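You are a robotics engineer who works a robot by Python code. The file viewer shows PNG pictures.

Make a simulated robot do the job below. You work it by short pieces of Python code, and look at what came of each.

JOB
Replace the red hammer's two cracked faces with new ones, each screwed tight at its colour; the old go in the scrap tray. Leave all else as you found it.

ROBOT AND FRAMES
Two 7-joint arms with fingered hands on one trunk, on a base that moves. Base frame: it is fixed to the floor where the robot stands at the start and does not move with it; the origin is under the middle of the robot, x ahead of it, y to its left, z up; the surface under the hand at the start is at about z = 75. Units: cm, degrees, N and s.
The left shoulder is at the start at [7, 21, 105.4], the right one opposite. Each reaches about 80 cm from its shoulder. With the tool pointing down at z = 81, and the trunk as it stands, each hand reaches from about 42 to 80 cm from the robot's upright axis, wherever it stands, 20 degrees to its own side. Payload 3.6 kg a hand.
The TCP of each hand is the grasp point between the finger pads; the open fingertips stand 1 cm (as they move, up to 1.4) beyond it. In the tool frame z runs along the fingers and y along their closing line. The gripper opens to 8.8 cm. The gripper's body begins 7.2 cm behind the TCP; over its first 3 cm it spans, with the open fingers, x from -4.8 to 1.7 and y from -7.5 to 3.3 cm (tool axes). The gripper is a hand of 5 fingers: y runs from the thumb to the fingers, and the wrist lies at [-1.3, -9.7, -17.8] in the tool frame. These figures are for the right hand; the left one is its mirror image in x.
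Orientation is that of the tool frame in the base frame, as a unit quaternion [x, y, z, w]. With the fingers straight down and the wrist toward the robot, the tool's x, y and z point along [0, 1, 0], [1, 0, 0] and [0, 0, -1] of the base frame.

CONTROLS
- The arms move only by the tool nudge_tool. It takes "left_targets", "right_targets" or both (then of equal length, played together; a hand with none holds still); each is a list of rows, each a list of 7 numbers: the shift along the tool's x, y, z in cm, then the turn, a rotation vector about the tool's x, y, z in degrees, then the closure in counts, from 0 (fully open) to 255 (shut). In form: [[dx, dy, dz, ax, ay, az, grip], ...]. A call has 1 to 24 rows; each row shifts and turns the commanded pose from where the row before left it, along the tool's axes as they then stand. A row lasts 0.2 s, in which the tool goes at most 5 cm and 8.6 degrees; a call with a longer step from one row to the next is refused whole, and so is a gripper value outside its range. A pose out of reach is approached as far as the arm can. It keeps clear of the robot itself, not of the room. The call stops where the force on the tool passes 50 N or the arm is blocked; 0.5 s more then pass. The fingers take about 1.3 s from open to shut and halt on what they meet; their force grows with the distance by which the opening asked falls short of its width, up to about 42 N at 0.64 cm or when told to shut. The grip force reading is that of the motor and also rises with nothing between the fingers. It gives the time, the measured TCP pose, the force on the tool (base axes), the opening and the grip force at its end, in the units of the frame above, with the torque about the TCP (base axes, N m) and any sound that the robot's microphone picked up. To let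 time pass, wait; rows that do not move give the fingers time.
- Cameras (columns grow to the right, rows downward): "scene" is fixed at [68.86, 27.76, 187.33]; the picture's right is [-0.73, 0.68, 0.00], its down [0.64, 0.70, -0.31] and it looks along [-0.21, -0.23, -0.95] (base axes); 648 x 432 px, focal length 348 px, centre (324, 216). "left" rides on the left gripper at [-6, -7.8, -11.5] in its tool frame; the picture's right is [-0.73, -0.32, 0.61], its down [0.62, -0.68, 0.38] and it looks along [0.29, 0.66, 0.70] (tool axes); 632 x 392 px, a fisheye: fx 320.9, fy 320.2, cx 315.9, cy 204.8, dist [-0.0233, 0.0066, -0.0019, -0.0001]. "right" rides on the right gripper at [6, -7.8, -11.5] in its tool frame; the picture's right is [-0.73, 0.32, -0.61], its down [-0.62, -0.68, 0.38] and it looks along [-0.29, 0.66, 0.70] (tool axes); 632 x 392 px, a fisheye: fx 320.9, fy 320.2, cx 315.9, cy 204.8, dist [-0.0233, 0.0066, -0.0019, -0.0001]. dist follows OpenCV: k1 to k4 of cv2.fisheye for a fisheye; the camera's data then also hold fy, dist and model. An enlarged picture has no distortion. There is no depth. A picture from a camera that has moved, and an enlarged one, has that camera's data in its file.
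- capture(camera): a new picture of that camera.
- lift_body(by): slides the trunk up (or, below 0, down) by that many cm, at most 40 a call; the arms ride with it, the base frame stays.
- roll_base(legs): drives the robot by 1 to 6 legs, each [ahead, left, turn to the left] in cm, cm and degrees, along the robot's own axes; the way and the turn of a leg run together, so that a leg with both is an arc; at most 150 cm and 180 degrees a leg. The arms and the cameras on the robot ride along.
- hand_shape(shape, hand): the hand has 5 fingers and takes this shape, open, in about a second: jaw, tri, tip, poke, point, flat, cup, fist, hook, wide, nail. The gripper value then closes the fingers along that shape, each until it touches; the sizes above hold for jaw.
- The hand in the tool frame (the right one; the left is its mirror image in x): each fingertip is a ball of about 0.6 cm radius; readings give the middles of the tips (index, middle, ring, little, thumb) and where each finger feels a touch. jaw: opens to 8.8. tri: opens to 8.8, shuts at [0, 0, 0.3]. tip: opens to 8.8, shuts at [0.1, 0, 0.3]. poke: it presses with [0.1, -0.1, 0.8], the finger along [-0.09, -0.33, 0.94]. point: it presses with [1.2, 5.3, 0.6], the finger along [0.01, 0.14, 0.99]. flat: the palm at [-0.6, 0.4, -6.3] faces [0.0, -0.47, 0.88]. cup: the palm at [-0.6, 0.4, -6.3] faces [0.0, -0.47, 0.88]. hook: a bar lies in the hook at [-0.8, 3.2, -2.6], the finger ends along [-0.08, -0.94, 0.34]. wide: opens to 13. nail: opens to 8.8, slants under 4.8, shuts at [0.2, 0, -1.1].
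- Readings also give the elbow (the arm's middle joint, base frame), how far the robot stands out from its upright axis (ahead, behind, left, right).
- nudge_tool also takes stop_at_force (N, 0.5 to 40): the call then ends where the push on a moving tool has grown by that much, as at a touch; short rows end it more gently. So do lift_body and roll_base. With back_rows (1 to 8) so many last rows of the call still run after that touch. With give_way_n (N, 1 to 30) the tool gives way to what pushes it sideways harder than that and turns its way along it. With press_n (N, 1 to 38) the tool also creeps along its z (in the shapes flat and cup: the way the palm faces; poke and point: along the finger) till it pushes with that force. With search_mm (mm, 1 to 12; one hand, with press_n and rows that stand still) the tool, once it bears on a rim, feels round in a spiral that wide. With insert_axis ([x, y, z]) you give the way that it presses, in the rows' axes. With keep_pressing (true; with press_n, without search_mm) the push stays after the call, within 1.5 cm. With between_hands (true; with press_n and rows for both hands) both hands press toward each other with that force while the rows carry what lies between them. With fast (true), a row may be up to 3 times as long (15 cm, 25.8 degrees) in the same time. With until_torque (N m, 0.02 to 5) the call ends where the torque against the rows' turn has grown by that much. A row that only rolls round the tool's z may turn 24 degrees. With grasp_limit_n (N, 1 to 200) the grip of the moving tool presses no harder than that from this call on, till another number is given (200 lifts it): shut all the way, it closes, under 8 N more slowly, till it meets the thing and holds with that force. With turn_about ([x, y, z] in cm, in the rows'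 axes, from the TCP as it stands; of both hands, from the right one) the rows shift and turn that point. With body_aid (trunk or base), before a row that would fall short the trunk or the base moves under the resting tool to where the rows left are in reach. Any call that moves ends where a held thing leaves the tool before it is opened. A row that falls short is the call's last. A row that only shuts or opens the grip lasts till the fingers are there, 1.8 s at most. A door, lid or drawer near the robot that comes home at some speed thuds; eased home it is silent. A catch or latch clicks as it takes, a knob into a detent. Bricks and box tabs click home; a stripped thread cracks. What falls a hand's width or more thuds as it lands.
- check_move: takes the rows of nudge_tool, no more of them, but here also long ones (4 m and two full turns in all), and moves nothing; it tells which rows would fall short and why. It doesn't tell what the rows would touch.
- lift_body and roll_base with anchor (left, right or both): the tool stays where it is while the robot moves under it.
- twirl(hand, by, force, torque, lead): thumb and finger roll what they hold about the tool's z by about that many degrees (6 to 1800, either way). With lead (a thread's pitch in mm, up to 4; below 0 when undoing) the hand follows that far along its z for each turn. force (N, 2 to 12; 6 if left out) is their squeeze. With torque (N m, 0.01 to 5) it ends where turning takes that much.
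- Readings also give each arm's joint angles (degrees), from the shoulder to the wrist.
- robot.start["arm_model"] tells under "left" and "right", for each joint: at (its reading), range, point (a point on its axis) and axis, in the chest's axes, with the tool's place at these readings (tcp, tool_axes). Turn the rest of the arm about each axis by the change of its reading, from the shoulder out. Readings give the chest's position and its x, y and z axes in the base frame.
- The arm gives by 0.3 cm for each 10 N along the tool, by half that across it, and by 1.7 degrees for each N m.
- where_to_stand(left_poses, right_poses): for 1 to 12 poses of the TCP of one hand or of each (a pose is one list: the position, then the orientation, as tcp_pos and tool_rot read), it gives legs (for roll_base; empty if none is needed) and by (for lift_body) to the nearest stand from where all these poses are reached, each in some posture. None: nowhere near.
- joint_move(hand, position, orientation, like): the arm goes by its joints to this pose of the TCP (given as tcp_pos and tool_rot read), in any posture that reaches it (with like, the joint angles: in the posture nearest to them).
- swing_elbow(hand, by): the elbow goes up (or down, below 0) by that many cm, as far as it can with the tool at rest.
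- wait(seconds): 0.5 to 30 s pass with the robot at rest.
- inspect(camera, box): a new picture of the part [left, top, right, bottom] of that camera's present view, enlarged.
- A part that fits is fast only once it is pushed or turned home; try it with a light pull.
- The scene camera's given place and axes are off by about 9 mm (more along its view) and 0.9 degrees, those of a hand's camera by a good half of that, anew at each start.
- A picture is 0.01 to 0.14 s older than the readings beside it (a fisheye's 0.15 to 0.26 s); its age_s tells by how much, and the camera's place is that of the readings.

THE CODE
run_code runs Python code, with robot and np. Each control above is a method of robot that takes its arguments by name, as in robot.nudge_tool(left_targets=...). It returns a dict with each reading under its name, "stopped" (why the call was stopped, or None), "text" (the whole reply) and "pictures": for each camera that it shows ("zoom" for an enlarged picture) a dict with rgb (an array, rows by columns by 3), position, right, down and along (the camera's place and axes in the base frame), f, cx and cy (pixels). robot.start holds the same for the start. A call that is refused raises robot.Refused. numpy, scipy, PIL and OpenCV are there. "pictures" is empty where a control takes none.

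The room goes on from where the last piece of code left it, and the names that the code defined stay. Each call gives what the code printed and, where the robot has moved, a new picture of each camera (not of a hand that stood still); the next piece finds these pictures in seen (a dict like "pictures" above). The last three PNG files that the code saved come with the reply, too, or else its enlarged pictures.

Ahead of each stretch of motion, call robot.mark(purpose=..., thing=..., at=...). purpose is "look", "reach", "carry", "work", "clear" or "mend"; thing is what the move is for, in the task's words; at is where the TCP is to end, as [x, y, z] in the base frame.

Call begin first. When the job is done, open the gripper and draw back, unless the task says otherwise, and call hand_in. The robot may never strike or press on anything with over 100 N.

Request:
begin()

```text
The code runs in /workdir/runs/start0.
time: 0.0
left_tcp_pos: [50.9, 8.61, 91.16]
left_tool_rot: [0.706, 0.708, 0.0, -0.001]
left_force: [0.4, 0.6, -0.5]
left_ft_torque: [-0.03, -0.03, -0.01]
left_finger_gap: 8.76
left_finger_force: 0.2
left_shape: jaw
left_fingertips: [[-0.56, 4.98, 0.16], [0.93, 5.04, 0.27], [2.25, 5.0, -0.07], [3.62, 4.77, -1.57], [-0.01, -5.02, 0.12]]
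left_joint angles: [101.3, 38.6, -95.6, 117.8, 61.8, -80.9, 82.6]
left_elbow: [32.31, 37.81, 110.08]
right_tcp_pos: [44.9, -37.74, 98.98]
right_tool_rot: [0.707, 0.707, 0.0, -0.001]
right_force: [-0.8, -0.1, 0.1]
right_ft_torque: [0.01, -0.05, 0.0]
right_finger_gap: 8.76
right_finger_force: 0.1
right_shape: jaw
right_fingertips: [[0.52, 4.9, 0.21], [-0.88, 4.97, 0.26], [-2.34, 4.92, 0.02], [-3.55, 4.85, -1.58], [-0.08, -5.02, 0.05]]
right_joint angles: [54.6, 86.2, -30.5, 119.5, -99.6, 80.6, -148.2]
right_elbow: [10.94, -51.46, 105.56]
trunk travel left (down, up): [-59.0, 35.0]
robot x, y, heading: [-0.0, 0.27, 0.1]
stands out: [57.3, 26.7, 44.1, 58.3]
chest position: [0.36, -0.21, 105.42]
chest axes: [[1.0, 0.0, -0.0024], [0.0, 1.0, 0.0009], [0.0024, -0.0009, 1.0]]
at 0 s; pictures: scene, right, left
```

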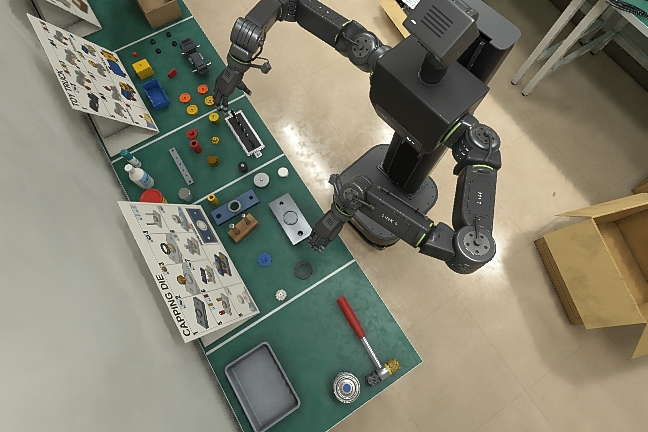

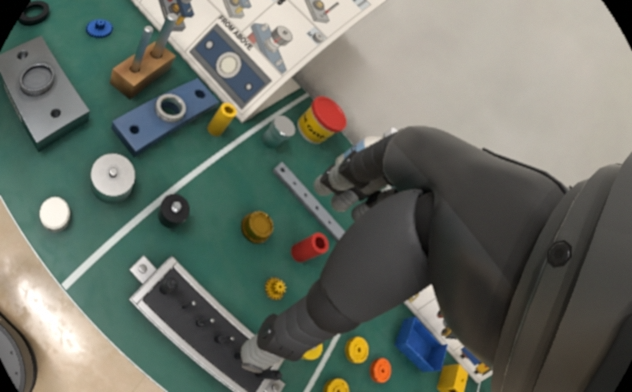

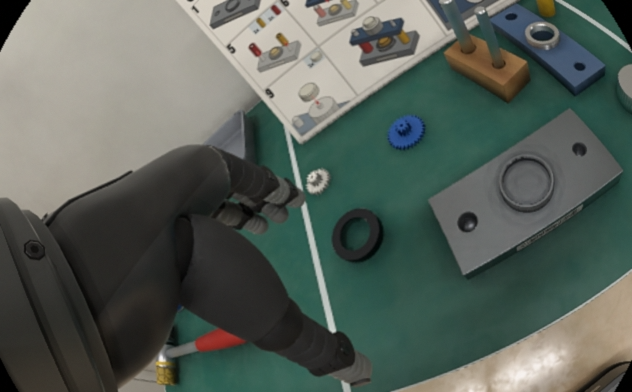

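```python
r=robot.inspect(camera="scene", box=[300,290,420,420])
z=r["pictures"]["zoom"]
from PIL import Image
print({k:(v if k!='rgb' else v.shape) for k,v in z.items()})
Image.fromarray(z['rgb']).save('a.png')
r=robot.inspect(camera="scene", box=[200,250,440,432])
Image.fromarray(r["pictures"]["zoom"]['rgb']).save('b.png')
print(robot.start.keys())
print(robot.start['arm_model'])
print({k:(v if k!='rgb' else v.shape) for k,v in robot.start['pictures']['scene'].items()})
```

```text
{'position': array([ 68.86,  27.76, 187.33]), 'right': array([-0.735,  0.678,  0.   ]), 'down': array([ 0.6438,  0.6979, -0.3139]), 'along': array([-0.2128, -0.2307, -0.9495]), 'f': 1155.3, 'cx': 204.4, 'cy': -245.9, 'age_s': 0.068, 'rgb': (432, 648, 3)}
dict_keys(['stopped', 'text', 'time', 'left_tcp_pos', 'left_tool_rot', 'left_force', 'left_ft_torque', 'left_finger_gap', 'left_finger_force', 'left_shape', 'left_fingertips', 'left_joint angles', 'left_elbow', 'right_tcp_pos', 'right_tool_rot', 'right_force', 'right_ft_torque', 'right_finger_gap', 'right_finger_force', 'right_shape', 'right_fingertips', 'right_joint angles', 'right_elbow', 'trunk travel left (down, up)', 'robot x, y, heading', 'stands out', 'chest position', 'chest axes', 'pictures', 'arm_model'])
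{'left': {'at': [101.33, 38.57, -95.62, 117.78, 61.78, -80.94, 82.55], 'range': [[-66.0, 170.0], [-23.0, 147.0], [-147.0, 147.0], [2.0, 144.0], [-164.0, 164.0], [-81.0, 81.0], [-172.0, 172.0]], 'point': [[6.75, 14.33, 0.02], [6.75, 21.13, 0.01], [13.8, 26.87, 1.44], [32.08, 37.99, 4.84], [36.75, 29.42, 4.84], [40.68, 10.03, 3.9], [44.0, 10.03, -0.48]], 'axis': [[0.0, -1.0, 0.0009], [-0.1988, 0.0009, 0.98], [-0.7663, -0.6236, -0.1548], [0.1379, 0.0757, -0.9875], [-0.1981, 0.979, 0.0474], [-0.7898, -0.1308, -0.5992], [-0.6044, 0.0001, 0.7967]], 'slides': [False, False, False, False, False, False, False], 'tcp': [50.42, 8.77, -13.85], 'tool_axes': [[-0.0009, 1.0, -0.0008], [1.0, 0.0009, 0.0033], [0.0033, -0.0008, -1.0]]}, 'right': {'at': [54.64, 86.23, -30.5, 119.48, -99.57, 80.6, -148.19], 'range': [[-66.0, 170.0], [-23.0, 147.0], [-147.0, 147.0], [2.0, 144.0], [-164.0, 164.0], [-81.0, 81.0], [-172.0, 172.0]], 'point': [[6.75, -14.14, 0.04], [6.75, -20.93, 0.05], [7.24, -30.11, -0.29], [11.05, -51.44, 0.11], [19.63, -49.07, 4.12], [34.81, -38.77, 11.58], [38.13, -38.77, 7.2]], 'axis': [[0.0, -1.0, 0.0009], [-0.5768, -0.0008, -0.8169], [0.0537, -0.9979, -0.037], [-0.4096, -0.0558, 0.9106], [0.7663, 0.5205, 0.3766], [-0.42, 0.8495, -0.3194], [0.6049, -0.0004, -0.7963]], 'slides': [False, False, False, False, False, False, False], 'tcp': [44.56, -37.52, -6.17], 'tool_axes': [[-0.0002, 1.0, -0.0006], [1.0, 0.0002, 0.0038], [0.0038, -0.0006, -1.0]]}}
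{'position': array([ 68.86,  27.76, 187.33]), 'right': array([-0.735,  0.678,  0.   ]), 'down': array([ 0.6438,  0.6979, -0.3139]), 'along': array([-0.2128, -0.2307, -0.9495]), 'f': 347.7, 'cx': 324.0, 'cy': 216.0, 'age_s': 0.068, 'rgb': (432, 648, 3)}
at 0 s; pictures: a.png, b.png
```

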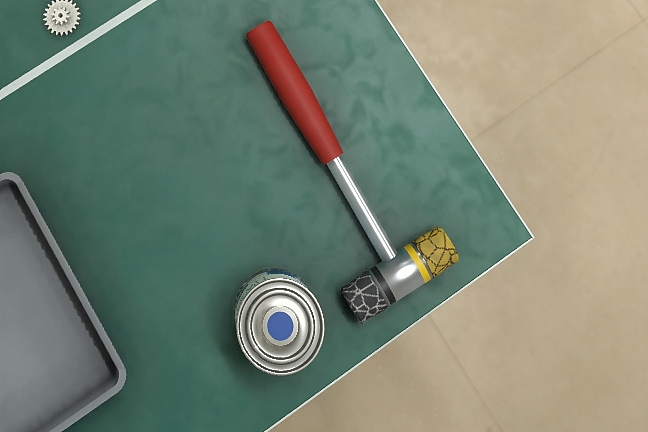

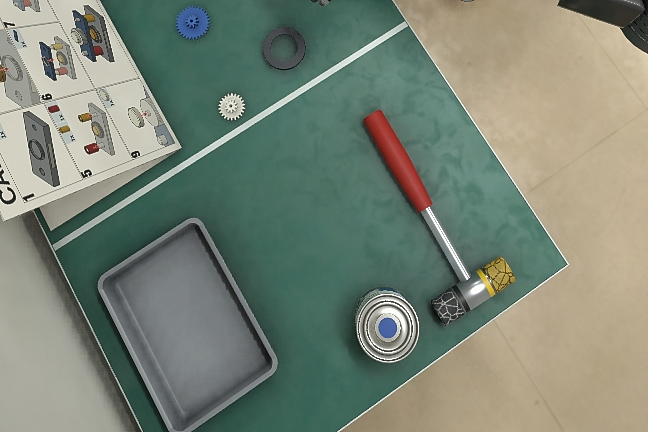

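```python
def zoom(cam,box,name):
    r=robot.inspect(camera=cam, box=box)
    z=r["pictures"]["zoom"]
    Image.fromarray(z['rgb']).save(name)
    return z
za=zoom('scene',[320,345,420,412],'a.png')
zb=zoom('scene',[110,120,310,253],'b.png')
zc=zoom('scene',[60,0,280,147],'c.png')
```

```text
at 0 s; pictures: a.png, b.png, c.png
```

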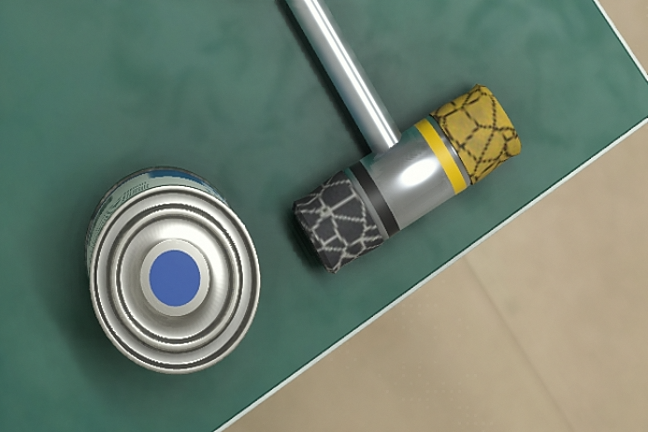

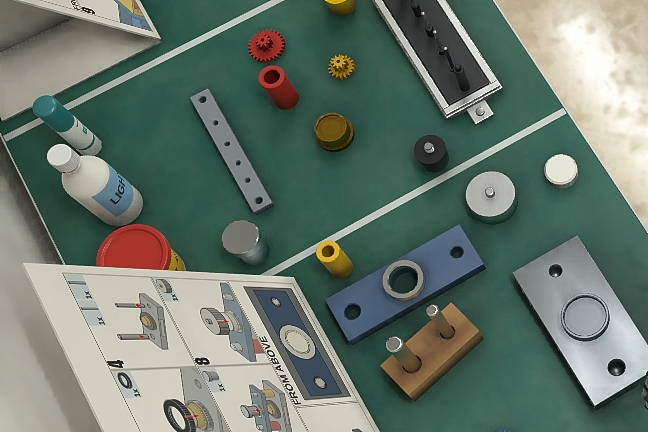

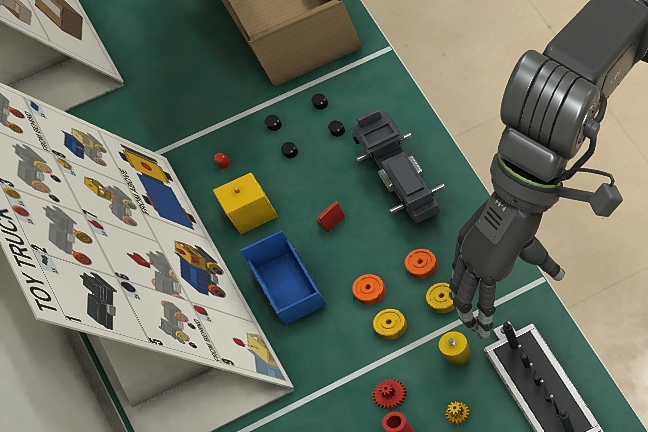

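```python
za=zoom('scene',[195,105,255,145],'a.png')
zb=zoom('scene',[200,145,290,205],'b.png')
zc=zoom('right',[120,170,340,320],'c.png')
```

```text
at 0 s; pictures: a.png, b.png, c.png
```

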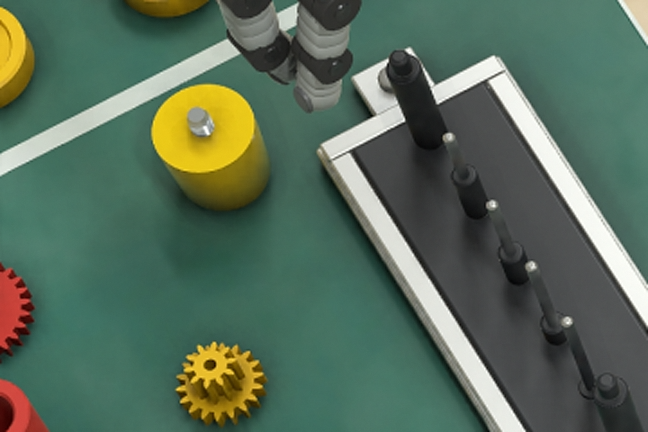

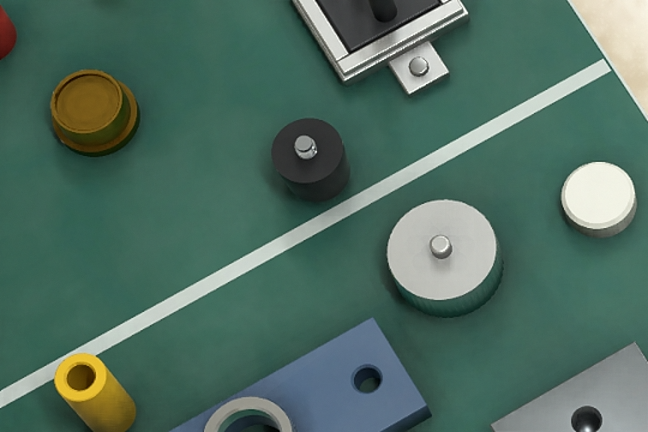

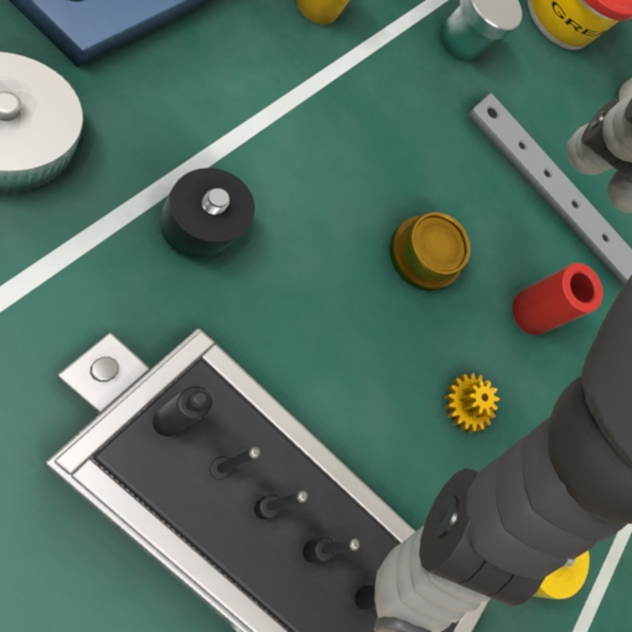

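```python
import cv2
from scipy.spatial.transform import Rotation as R
np.set_printoptions(precision=2,suppress=True,linewidth=160)
def ray(p,u,v):
    if p.get('dist') is not None and p.get('model','fisheye')=='fisheye' and np.any(np.array(p['dist'])!=0):
        K=np.array([[p['f'],0,p['cx']],[0,p.get('fy',p['f']),p['cy']],[0,0,1.]])
        q=cv2.fisheye.undistortPoints(np.array([[[u,v]]],float),K,np.array(p['dist'],float).reshape(4,1))[0,0]
        x,y=q
    else:
        x=(u-p['cx'])/p['f'];y=(v-p['cy'])/p.get('fy',p['f'])
    d=x*np.array(p['right'])+y*np.array(p['down'])+np.array(p['along'])
    return np.array(p['position'],float),d/np.linalg.norm(d)
def onz(p,u,v,z):
    o,d=ray(p,u,v);return o+d*(z-o[2])/d[2]
def proj(p,X):
    d=np.array(X,float)-p['position']
    c=np.array([d@p['right'],d@p['down'],d@p['along']])
    if p.get('dist') is not None:
        r=np.hypot(c[0],c[1]);th=np.arctan2(r,c[2]);k=p['dist']
        td=th*(1+k[0]*th**2+k[1]*th**4+k[2]*th**6+k[3]*th**8)
        return np.array([p['f']*td*c[0]/r+p['cx'],p['fy']*td*c[1]/r+p['cy']])
    return np.array([p['f']*c[0]/c[2]+p['cx'],p['f']*c[1]/c[2]+p['cy']])
def tri(*rays):
    A=np.zeros((3,3));b=np.zeros(3)
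    for o,d in rays:
        M=np.eye(3)-np.outer(d,d);A+=M;b+=M@o
    X=np.linalg.solve(A,b)
    return X,[round(float(np.linalg.norm((np.eye(3)-np.outer(d,d))@(X-o))),2) for o,d in rays]
S0=robot.start['pictures']['scene'];R0=robot.start['pictures']['right'];L0=robot.start['pictures']['left']
print({k:v for k,v in R0.items() if k!='rgb'})
print({k:v for k,v in zc.items() if k!='rgb'})
print('black stud',tri(ray(zb,305,145),ray(zc,217,199)))
print('brass',tri(ray(zb,88,101),ray(zc,440,243)))
print('tab screw',tri(ray(zb,419,65),ray(zc,105,369)))
print('knob stud',tri(ray(zb,440,245),ray(zc,8,103)))
print('yellow stud',[onz(za,199,117,z) for z in (79,80,81)])
zh=zoom('scene',[320,345,420,412],'a.png')
for n,uv,z in [('black end',(313,236),76.7),('yellow end',(503,115),76.7),('head',(408,178),76.7),('tin top',(176,279),85),('tin top',(176,279),80)]:
    print(n,onz(zh,*uv,z))
for n,uv,z in [('handle end',(341,298),76.5),('grip end',(363,338),76.5),('corner',(422,361),75),('edge',(354,260),75),('edge2',(325,432),75),('tray',(262,386),75),('tray',(265,342),78),('tray',(300,405),78),('tray',(224,370),78),('tray',(257,432),78)]:
    print(n,onz(S0,*uv,z))
Image.fromarray(S0['rgb']).resize((1296,864),Image.LANCZOS).save('b.png')
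```

```text
{'position': array([ 37.34, -31.6 , 110.36]), 'right': array([ 0.33, -0.73,  0.61]), 'down': array([-0.68, -0.62, -0.38]), 'along': array([ 0.66, -0.29, -0.7 ]), 'f': 320.9, 'cx': 315.9, 'cy': 204.8, 'fy': 320.2, 'dist': array([-0.02,  0.01, -0.  , -0.  ]), 'model': 'fisheye', 'age_s': 0.225}
{'position': array([ 37.34, -31.6 , 110.36]), 'right': array([ 0.33, -0.73,  0.61]), 'down': array([-0.68, -0.62, -0.38]), 'along': array([ 0.66, -0.29, -0.7 ]), 'f': 762.6, 'cx': 571.5, 'cy': 195.6, 'age_s': 0.225}
black stud (array([ 52.84, -30.33,  80.36]), [0.18, 0.18])
brass (array([ 58.82, -39.67,  79.03]), [0.43, 0.43])
tab screw (array([ 45.81, -31.26,  78.17]), [0.05, 0.05])
knob stud (array([ 51.38, -22.54,  79.5 ]), [0.04, 0.04])
yellow stud [array([ 48.11, -53.88,  79.  ]), array([ 48.3 , -53.13,  80.  ]), array([ 48.5 , -52.37,  81.  ])]
black end [68.88 46.7  76.7 ]
yellow end [58.96 49.02 76.7 ]
head [64.03 47.92 76.7 ]
tin top [74.18 42.58 85.  ]
tin top [74.44 43.31 80.  ]
handle end [58.37 24.19 76.5 ]
grip end [61.61 37.2  76.5 ]
corner [53.11 53.9  75.  ]
edge [46.75 18.23 75.  ]
edge2 [87.02 47.86 75.  ]
tray [92.59 26.7  75.  ]
tray [83.79 18.21 78.  ]
tray [87.2 37.7 78. ]
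tray [97.36 16.05 78.  ]
tray [100.27  34.66  78.  ]
at 0 s; pictures: a.png, b.png
```

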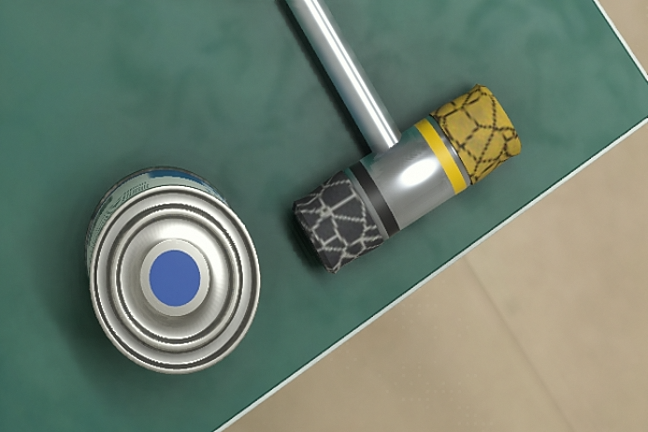

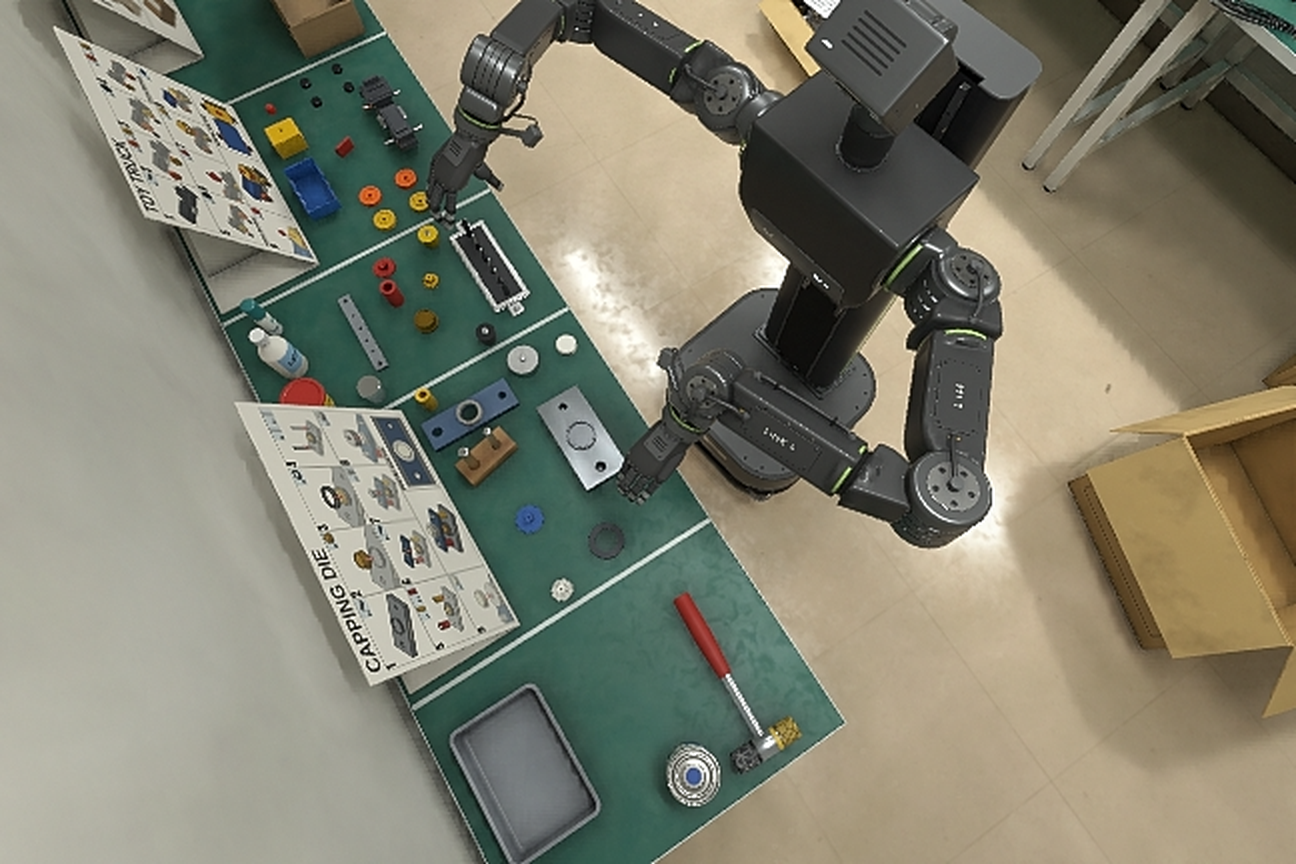

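```python
from scipy.optimize import least_squares
AM=robot.start['arm_model']
def fk(h,q,full=False):
    m=AM[h];Rm=np.eye(3);t=np.zeros(3);pts=[];axs=[]
    for i in range(7):
        a=np.array(m['axis'][i],float);a/=np.linalg.norm(a);p=np.array(m['point'][i],float)
        pts.append(Rm@p+t);axs.append(Rm@a)
        Ri=R.from_rotvec(a*np.radians(q[i]-m['at'][i])).as_matrix()
        t=t+Rm@(p-Ri@p);Rm=Rm@Ri
    T=Rm@np.array(m['tool_axes'],float).T;P=Rm@np.array(m['tcp'],float)+t
    return (P,T,np.array(pts),np.array(axs)) if full else (P,T)
def Rz(a):return R.from_euler('z',a,degrees=True).as_matrix()
def Rx(a):return R.from_euler('x',a,degrees=True).as_matrix()
def Ry(a):return R.from_euler('y',a,degrees=True).as_matrix()
DOWN=np.array([[0,1,0],[1,0,0],[0,0,-1.]]).T
def ik(h,P,T,chest,q0,w=0.003,margin=0):
    cx,cy,cz,hd=chest;C=Rz(hd);Pl=C.T@(np.array(P,float)-[cx,cy,cz]);Tl=C.T@T
    rg=np.array(AM[h]['range']);lo=rg[:,0]+margin;hi=rg[:,1]-margin
    q0=np.clip(np.array(q0,float),lo+.01,hi-.01)
    def f(q):
        p,t=fk(h,q);return np.r_[p-Pl,R.from_matrix(t@Tl.T).as_rotvec()*30,w*(q-q0)]
    s=least_squares(f,q0,bounds=(lo,hi),max_nfev=60)
    e=f(s.x);pts=fk(h,s.x,True)[2]
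    return s.x,np.linalg.norm(e[:3]),np.degrees(np.linalg.norm(e[3:6])/30),(C@pts.T).T+[cx,cy,cz]
for h in ('left','right'):
    P,T,pts,axs=fk(h,AM[h]['at'],True)
    print(h,np.linalg.norm(pts[3]-pts[1]),np.linalg.norm(pts[5]-pts[3]),T.T@(pts[5]-P),T.T@(pts[6]-P),T.T@axs[6])
    print(fk(h,[0,0,0,0,0,0,0],True))
za=zoom('scene',[340,350,421,404],'a.png');print(za['f'])
zb=zoom('scene',[310,285,418,357],'b.png')
zc2=zoom('scene',[205,330,358,432],'c.png')
```

```text
left 30.809047372484596 29.267818504288975 [  1.25  -9.68 -17.78] [  1.26  -6.37 -13.39] [ 0.  -0.6 -0.8]
(array([  3.97,  19.8 , -79.81]), array([[ 0. ,  0.8, -0.6],
       [ 1. , -0. , -0. ],
       [-0. , -0.6, -0.8]]), array([[  6.75,  14.33,   0.02],
       [  6.75,  21.13,   0.01],
       [  6.77,  21.12,  -9.19],
       [  9.74,  21.1 , -30.65],
       [  6.85,  21.09, -39.97],
       [  6.89,  21.08, -59.78],
       [  6.9 ,  21.07, -65.27]]), array([[ 0., -1.,  0.],
       [ 1.,  0.,  0.],
       [-0.,  0.,  1.],
       [-0., -1.,  0.],
       [-0.,  0.,  1.],
       [-0., -1.,  0.],
       [-0.,  0.,  1.]]))
right 30.81158386061969 29.26819775797615 [ -1.26  -9.68 -17.79] [ -1.26  -6.38 -13.39] [-0.   0.6  0.8]
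(array([  3.98, -19.74, -79.79]), array([[ 0. ,  0.8, -0.6],
       [ 1. , -0. , -0. ],
       [-0. , -0.6, -0.8]]), array([[  6.75, -14.14,   0.04],
       [  6.75, -20.93,   0.05],
       [  6.77, -20.94,  -9.15],
       [  9.74, -20.96, -30.62],
       [  6.85, -20.97, -39.94],
       [  6.9 , -20.98, -59.75],
       [  6.91, -20.99, -65.24]]), array([[ 0., -1.,  0.],
       [-1., -0., -0.],
       [ 0., -0., -1.],
       [ 0., -1.,  0.],
       [ 0., -0., -1.],
       [ 0., -1.,  0.],
       [ 0., -0., -1.]]))
2781.3
at 0 s; pictures: a.png, b.png, c.png
```

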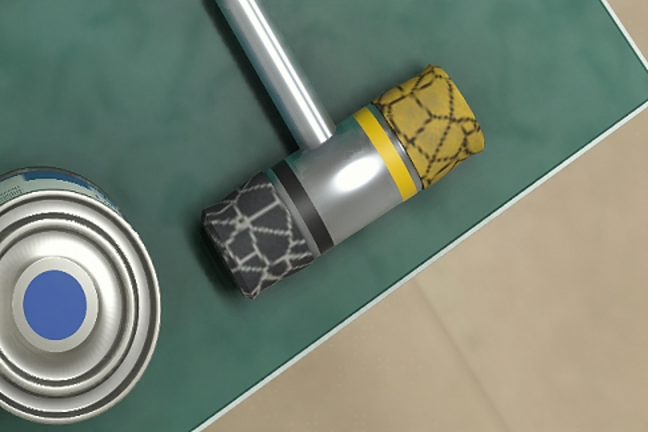

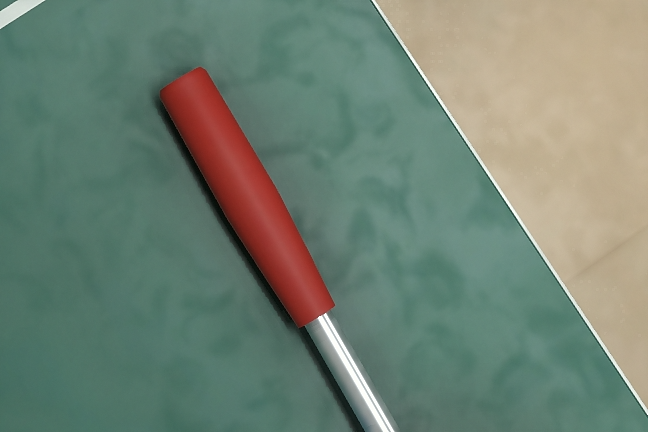

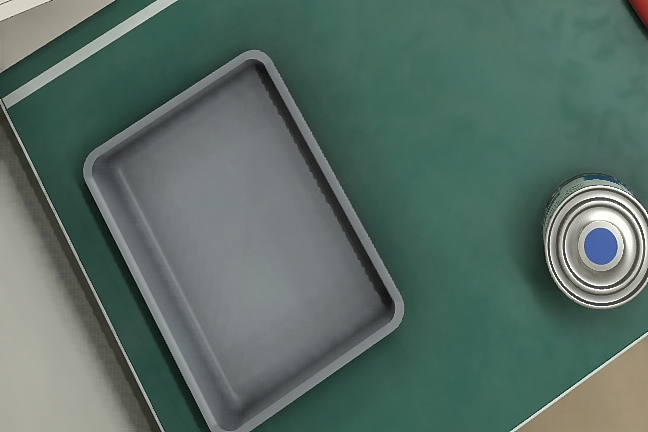

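```python
def projN(p,X):
    d=np.array(X,float)-np.array(p['position'])
    c=np.stack([d@p['right'],d@p['down'],d@p['along']],-1)
    if p.get('dist') is not None:
        r=np.hypot(c[...,0],c[...,1])+1e-9;th=np.arctan2(r,c[...,2]);k=p['dist']
        td=th*(1+k[0]*th**2+k[1]*th**4+k[2]*th**6+k[3]*th**8)
        return np.stack([p['f']*td*c[...,0]/r+p['cx'],p['fy']*td*c[...,1]/r+p['cy']],-1)
    return np.stack([p['f']*c[...,0]/c[...,2]+p['cx'],p['f']*c[...,1]/c[...,2]+p['cy']],-1)
def ortho(p,x0,x1,y0,y1,z,s=20,grid=1,name=None):
    xs=x1-np.arange(int((x1-x0)*s))/s;ys=y1-np.arange(int((y1-y0)*s))/s
    X,Y=np.meshgrid(xs,ys,indexing='ij')
    uv=projN(p,np.stack([X,Y,np.full_like(X,z)],-1)).astype(np.float32)
    im=cv2.remap(p['rgb'],uv[...,0],uv[...,1],cv2.INTER_CUBIC)
    if grid:
        o=im.copy()
        for x in np.arange(np.ceil(x0/grid)*grid,x1,grid):
            r=int(round((x1-x)*s));cv2.line(o,(0,r),(o.shape[1],r),(255,255,255),1);cv2.putText(im,'%g'%x,(0,r-2),0,.4,(255,255,0),1)
        for y in np.arange(np.ceil(y0/grid)*grid,y1,grid):
            c=int(round((y1-y)*s));cv2.line(o,(c,0),(c,o.shape[0]),(255,255,255),1);cv2.putText(im,'%g'%y,(c+2,12),0,.4,(255,255,0),1)
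        im=cv2.addWeighted(im,.8,o,.2,0)
    if name:Image.fromarray(im).save(name)
    return im
zH=robot.inspect(camera='scene',box=[270,285,440,400])['pictures']['zoom']
ortho(zH,50,74,20,56,76.7,30,2,'a.png')
a=ortho(S0,38,75,-60,22,75,14,5);b=ortho(R0,38,75,-60,22,75,14,5);c=ortho(L0,38,75,-60,22,75,14,5)
Image.fromarray(np.vstack([a,b,c])).save('b.png')
```

```text
at 0 s; pictures: a.png, b.png
```

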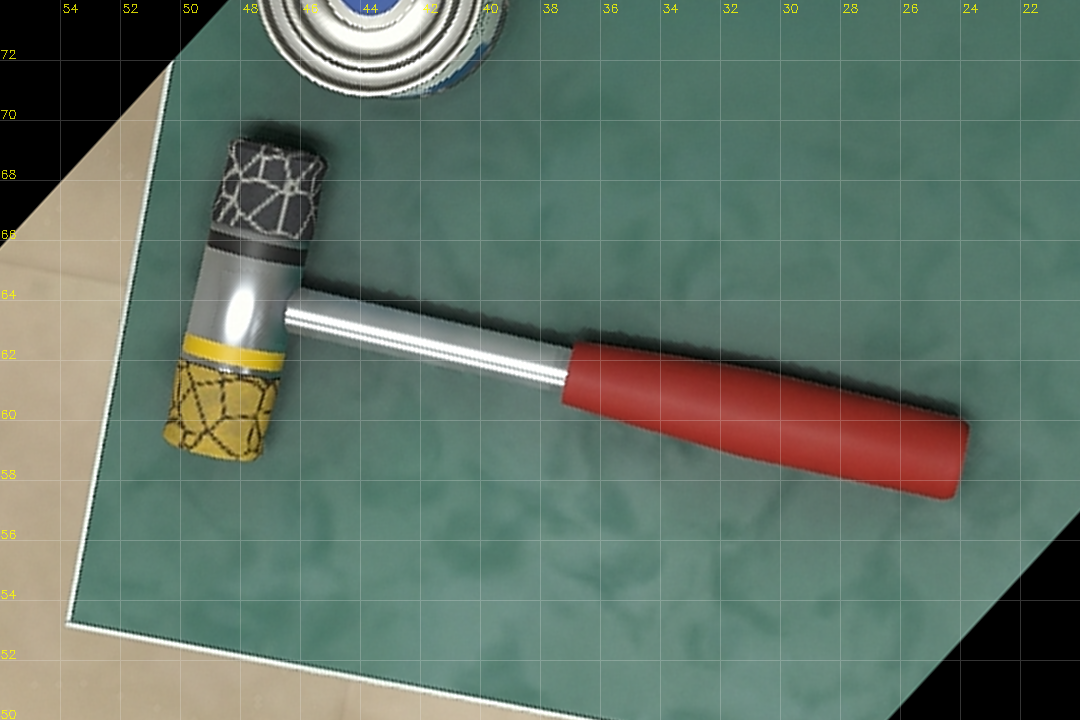

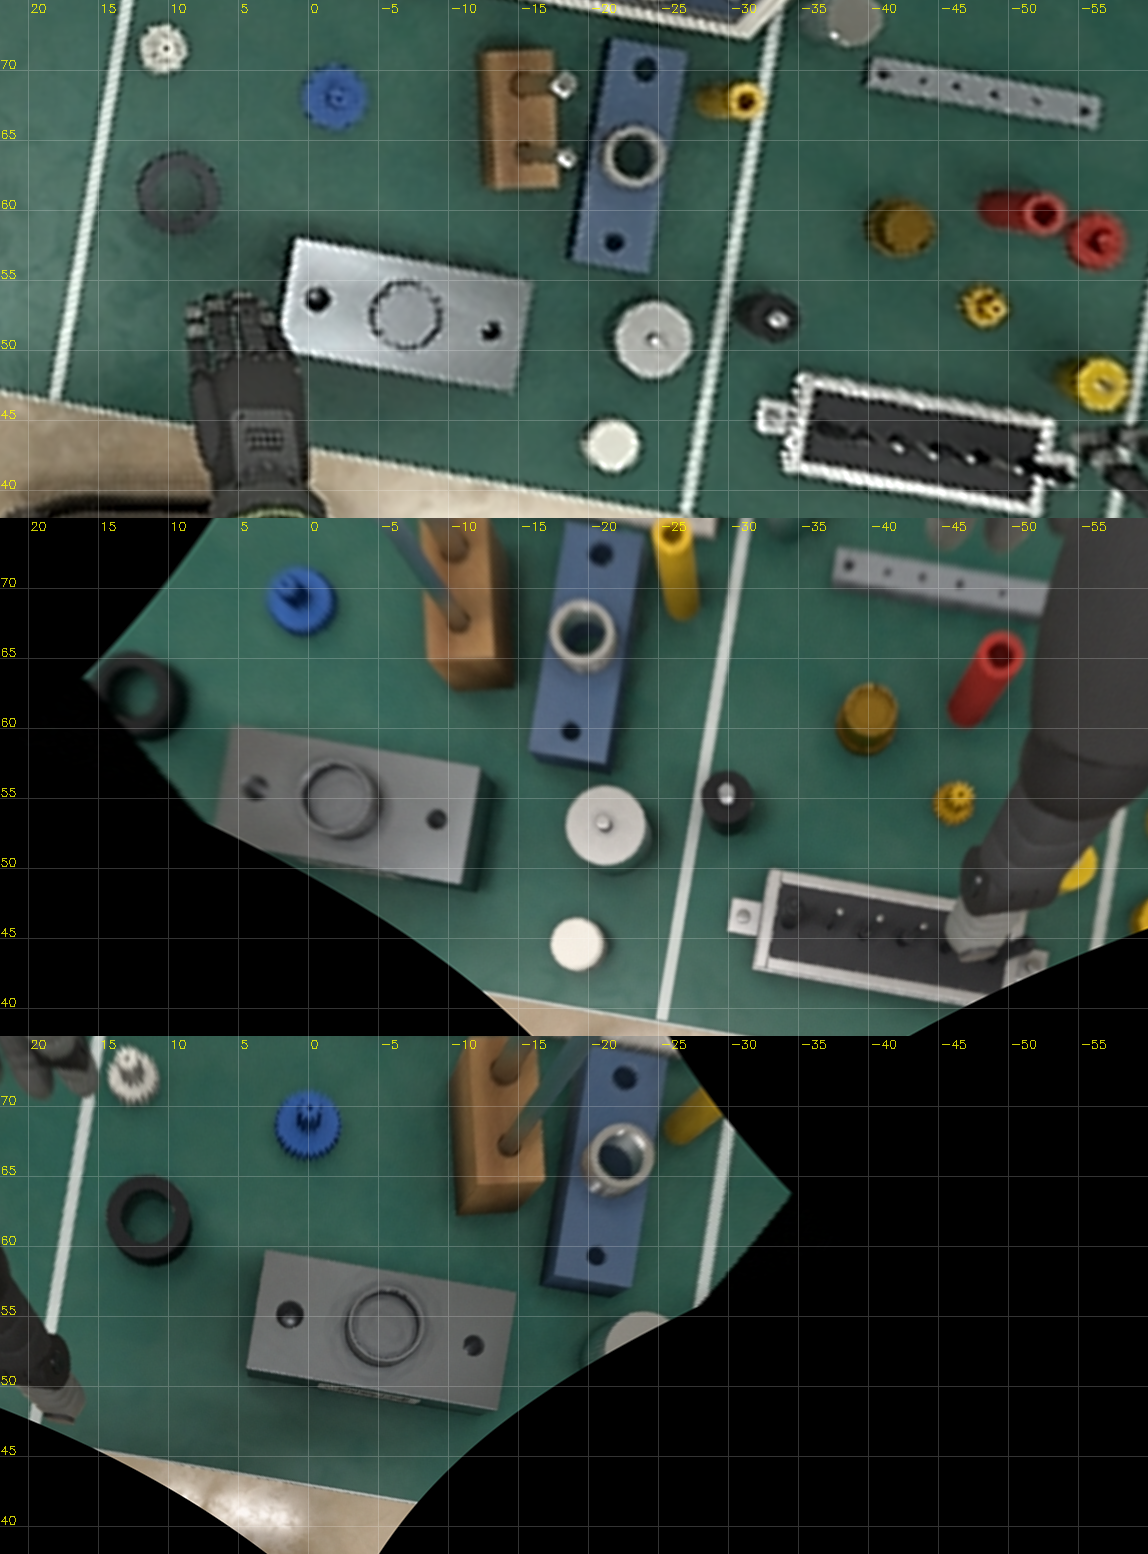

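```python
Z={}
def zs(key,cam,box):
    Z[key]=robot.inspect(camera=cam,box=box)['pictures']['zoom'];Z[key]['cam']=cam
    return Z[key]['rgb']
a=zs('s1','scene',[240,185,366,269]);b=zs('s2','scene',[160,135,295,225]);c=zs('s3','scene',[240,235,366,319])
Image.fromarray(np.vstack([a,b,c])).save('a.png')
a=zs('l1','left',[400,0,632,280]);b=zs('l2','left',[270,90,450,392])
print(a.shape,b.shape)
Image.fromarray(np.hstack([a,b])).save('b.png')
a=zs('r1','right',[0,0,240,240]);b=zs('r2','right',[50,140,350,392])
print(a.shape,b.shape)
Image.fromarray(np.hstack([a,b])).save('c.png')
```

```text
(632, 632, 3) (632, 632, 3)
(632, 632, 3) (632, 632, 3)
at 0 s; pictures: a.png, b.png, c.png
```

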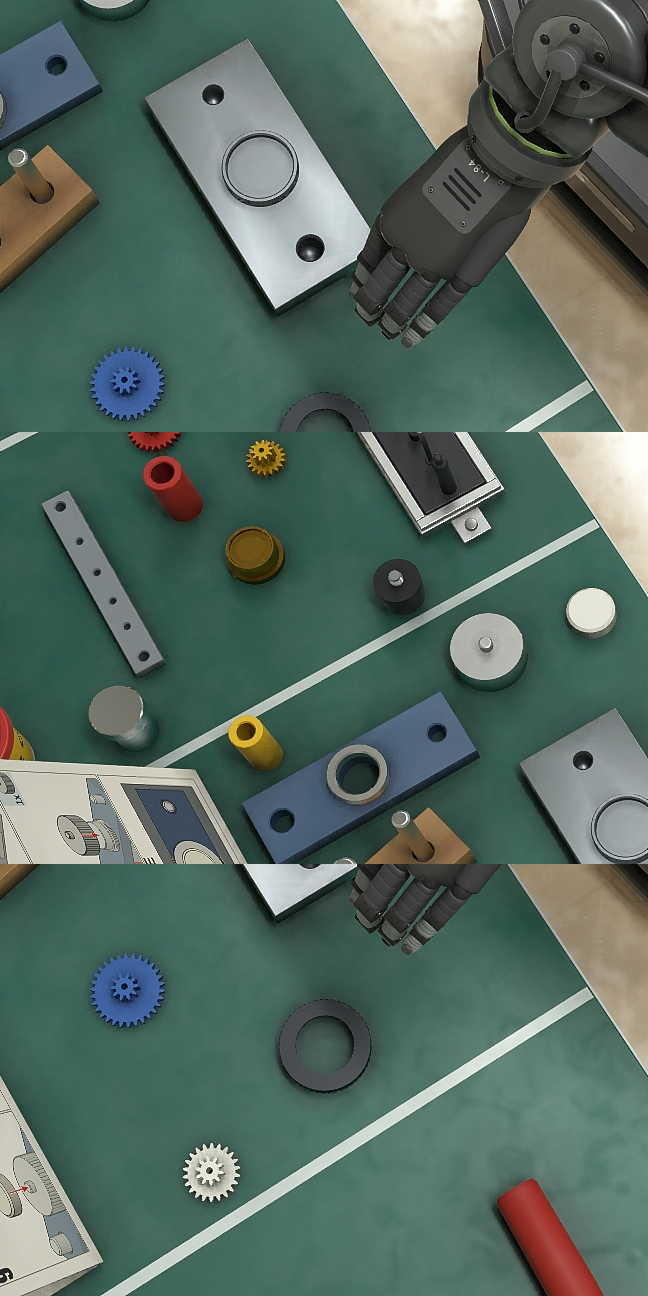

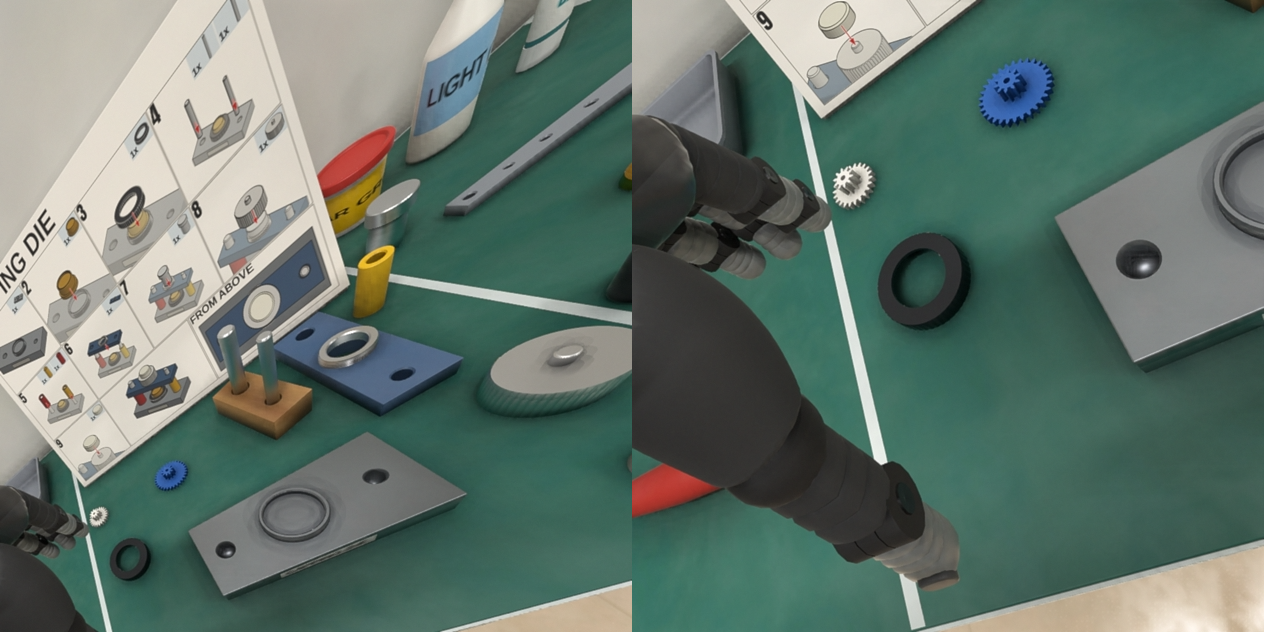

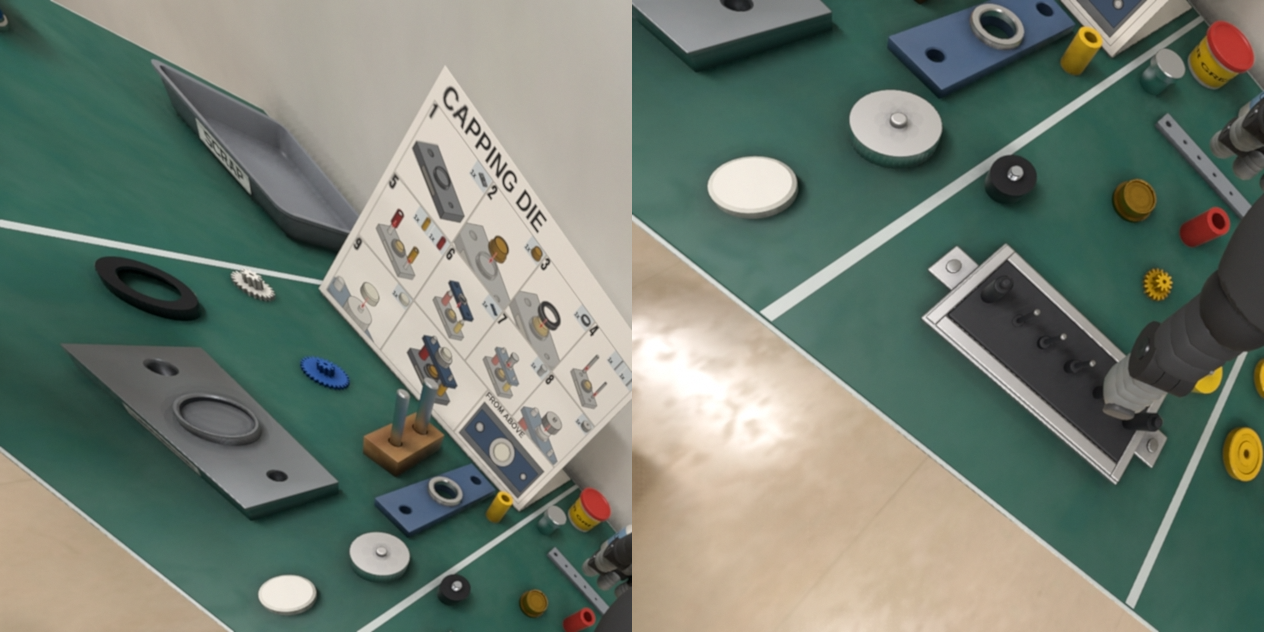

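```python
def toolT(q):return R.from_quat(q).as_matrix()
for k in Z:
    c=Z[k]['cam']
    if c!='scene':Z[k]['T']=toolT(robot.start[c+'_tool_rot']);Z[k]['P']=np.array(robot.start[c+'_tcp_pos'])
OBS=[]
def ob(key,**kw):
    for n,uv in kw.items():OBS.append((key,n,uv))
ob('s1',hA=(213,94),hB=(310,247),cNR=(248,39),cFR=(146,98),cFL=(278,310),bg=(124,380),bn=(56,65),t1=(590,386))
ob('s2',bs=(395,145),ks=(486,211),tab=(471,91),bar=(143,224),bn=(437,300),bf=(282,388),yt=(246,299),rt=(162,40),t2=(598,91),wc=(591,178))
ob('s3',wg=(209,307),ring=(325,180),card=(101,398))
ob('l1',hA=(375,476),cNR=(466,494),cFR=(366,432),bn=(402,374),bf=(305,334),yt=(376,257),ks=(568,352),bar=(466,195))
ob('l2',hB=(506,259),cFL=(424,217),bg=(375,80),wg=(214,182),ring=(288,279),t1=(286,629),card=(190,117))
ob('r1',hA=(276,476),hB=(161,367),cNR=(250,510),cFR=(339,484),cFL=(205,347),bg=(326,365),wg=(252,275),card=(320,289))
ob('r2',ks=(266,119),bs=(383,171),tab=(322,266),t2=(134,317),bn=(302,55),bf=(412,9),yt=(457,37),rt=(586,219),bar=(536,124),wc=(121,184))
CAL={'scene':np.zeros(6),'left':np.zeros(6),'right':np.zeros(6)}
def cor(p,cal=None):
    cal=CAL if cal is None else cal
    c=cal[p['cam']];B=np.eye(3) if p['cam']=='scene' else p['T']
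    D=R.from_rotvec(B@np.radians(c[3:])).as_matrix()
    q=dict(p);q['position']=np.array(p['position'])+B@c[:3]
    for k in('right','down','along'):q[k]=D@np.array(p[k])
    return q
ONT={'t1','t2'};FIX={}
def bundle(verbose=True):
    global CAL,PTS,ZT
    names=sorted({n for _,n,_ in OBS})
    X0=[]
    for n in names:
        rs=[ray(cor(Z[k]),*uv) for k,m,uv in OBS if m==n]
        X0.append(FIX[n][0] if n in FIX else tri(*rs)[0])
    def un(x):return {'scene':x[:6],'left':x[6:12],'right':x[12:18]},x[18],dict(zip(names,x[19:].reshape(-1,3)))
    sg=np.r_[.45,.45,.7,.52,.52,.52,[.3]*3,[.3]*3,[.3]*3,[.3]*3]
    def f(x):
        cal,zt,P=un(x);C={k:cor(Z[k],cal) for k in {o[0] for o in OBS}};r=[]
        for k,n,uv in OBS:
            dist=np.linalg.norm(P[n]-C[k]['position'])
            r+=list((projN(C[k],P[n])-uv)/np.hypot(1.2,C[k]['f']*0.03/dist))
        r+=list(x[:18]/sg);r.append((zt-75)/.5)
        for n in names:
            if n in ONT:r.append((P[n][2]-zt)/.03)
            if n in FIX:r+=list((P[n]-FIX[n][0])/FIX[n][1])
        return np.array(r)
    s=least_squares(f,np.r_[CAL['scene'],CAL['left'],CAL['right'],75,np.ravel(X0)],loss='soft_l1')
    CAL,ZT,PTS=un(s.x)
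    sd=np.sqrt(np.diag(np.linalg.inv(s.jac.T@s.jac)))
    if verbose:
        print(CAL,ZT,'sd',sd[:19]);r=f(s.x)
        print('rms',np.sqrt(np.mean(r[:2*len(OBS)]**2)),[(o[0],o[1],r[2*i:2*i+2].round(1)) for i,o in enumerate(OBS) if np.abs(r[2*i:2*i+2]).max()>2])
bundle()
for n in PTS:print(n,PTS[n])
def tips(rd,h):return np.array(rd[h+'_tcp_pos'])+np.array(rd[h+'_fingertips'])@toolT(rd[h+'_tool_rot']).T
def draw(p,X,r=0.6,col=(255,0,0),im=None):
    im=p['rgb'].copy() if im is None else im
    for x in np.atleast_2d(X):
        uv=projN(p,x);d=(x-p['position'])@p['along']
        cv2.circle(im,(int(round(uv[0])),int(round(uv[1]))),max(1,int(r*p['f']/d)),col,1)
    return im
zs('s4','scene',[180,70,288,142])
Image.fromarray(np.vstack([draw(cor(Z['s1']),tips(robot.start,'left')),draw(cor(Z['s4']),tips(robot.start,'right'))])).save('a.png')
Image.fromarray(np.hstack([draw(cor(Z['l2']),tips(robot.start,'left')),draw(cor(Z['r2']),tips(robot.start,'right'))])).save('b.png')
```

```text
{'scene': array([ 0.05,  0.05, -0.04,  0.64,  0.1 ,  0.83]), 'left': array([-0.05,  0.08,  0.04, -0.16, -0.15,  0.28]), 'right': array([ 0.03, -0.11, -0.03,  0.14, -0.27, -0.13])} 75.04971074909044 sd [0.41 0.41 0.6  0.25 0.24 0.26 0.23 0.24 0.21 0.29 0.23 0.28 0.26 0.25 0.22 0.28 0.26 0.25 0.3 ]
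rms 0.5695416267014808 [('s1', 'cFL', array([-2.8, -0.3])), ('r1', 'cFL', array([-2.2,  1.5]))]
bar [ 70.64 -38.55  75.82]
bf [ 70.52 -21.56  76.55]
bg [68.39 -0.21 76.53]
bn [ 58.47 -19.52  76.58]
bs [ 53.5  -30.11  78.43]
cFL [58.52  2.77 77.08]
cFR [ 55.68 -13.7   76.97]
cNR [ 48.01 -12.48  76.9 ]
card [79.93 11.68 75.53]
hA [ 52.16 -10.81  77.24]
hB [54.21  1.25 77.3 ]
ks [ 51.77 -22.06  77.81]
ring [61.31 10.83 76.02]
rt [ 61.17 -46.95  80.16]
t1 [46.58 19.46 75.05]
t2 [ 38.95 -25.46  75.05]
tab [ 46.21 -31.32  75.76]
wc [ 44.12 -19.75  76.15]
wg [71.59 12.06 76.32]
yt [ 68.45 -26.88  79.9 ]
at 0 s; pictures: a.png, b.png
```

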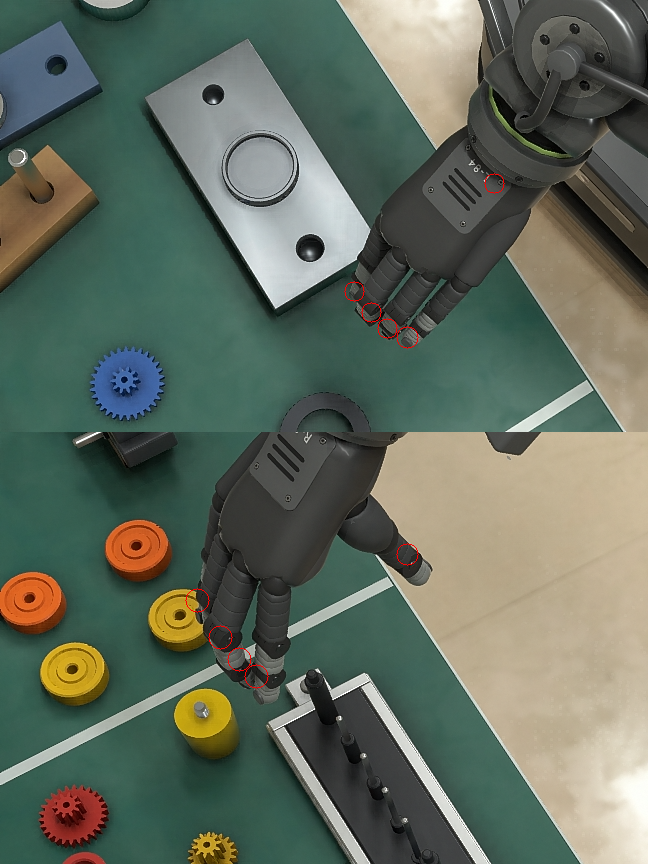

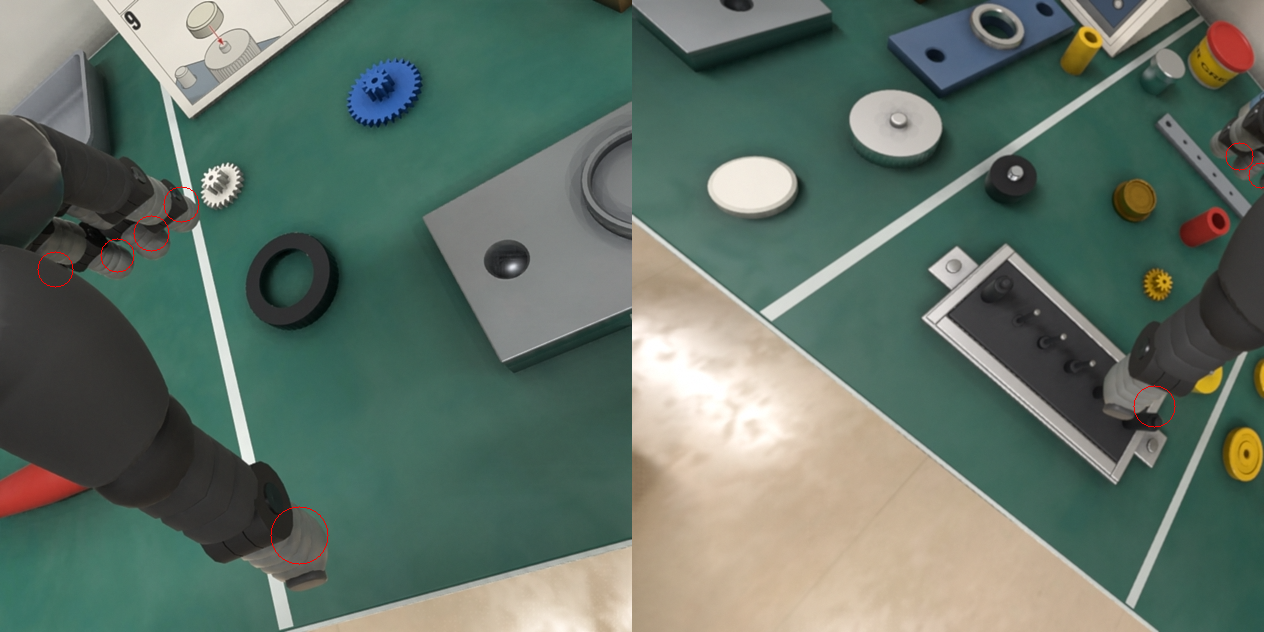

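```python
a=zs('l3','left',[215,155,325,265]);b=zs('l4','left',[300,312,380,392])
c=zs('r3','right',[300,130,410,240]);d=zs('r4','right',[225,305,305,385])
for k in ('l3','l4','r3','r4'):
    c_=Z[k]['cam'];Z[k]['T']=toolT(robot.start[c_+'_tool_rot']);Z[k]['P']=np.array(robot.start[c_+'_tcp_pos'])
Image.fromarray(np.hstack([draw(cor(Z[k]),tips(robot.start,'left')) for k in('l3','l4')])).save('a.png')
Image.fromarray(np.hstack([draw(cor(Z[k]),tips(robot.start,'right')) for k in('r3','r4')])).save('b.png')
Image.fromarray(Z['s4']['rgb']).resize((1296,864),Image.LANCZOS).save('c.png')
```

```text
at 0 s; pictures: a.png, b.png, c.png
```

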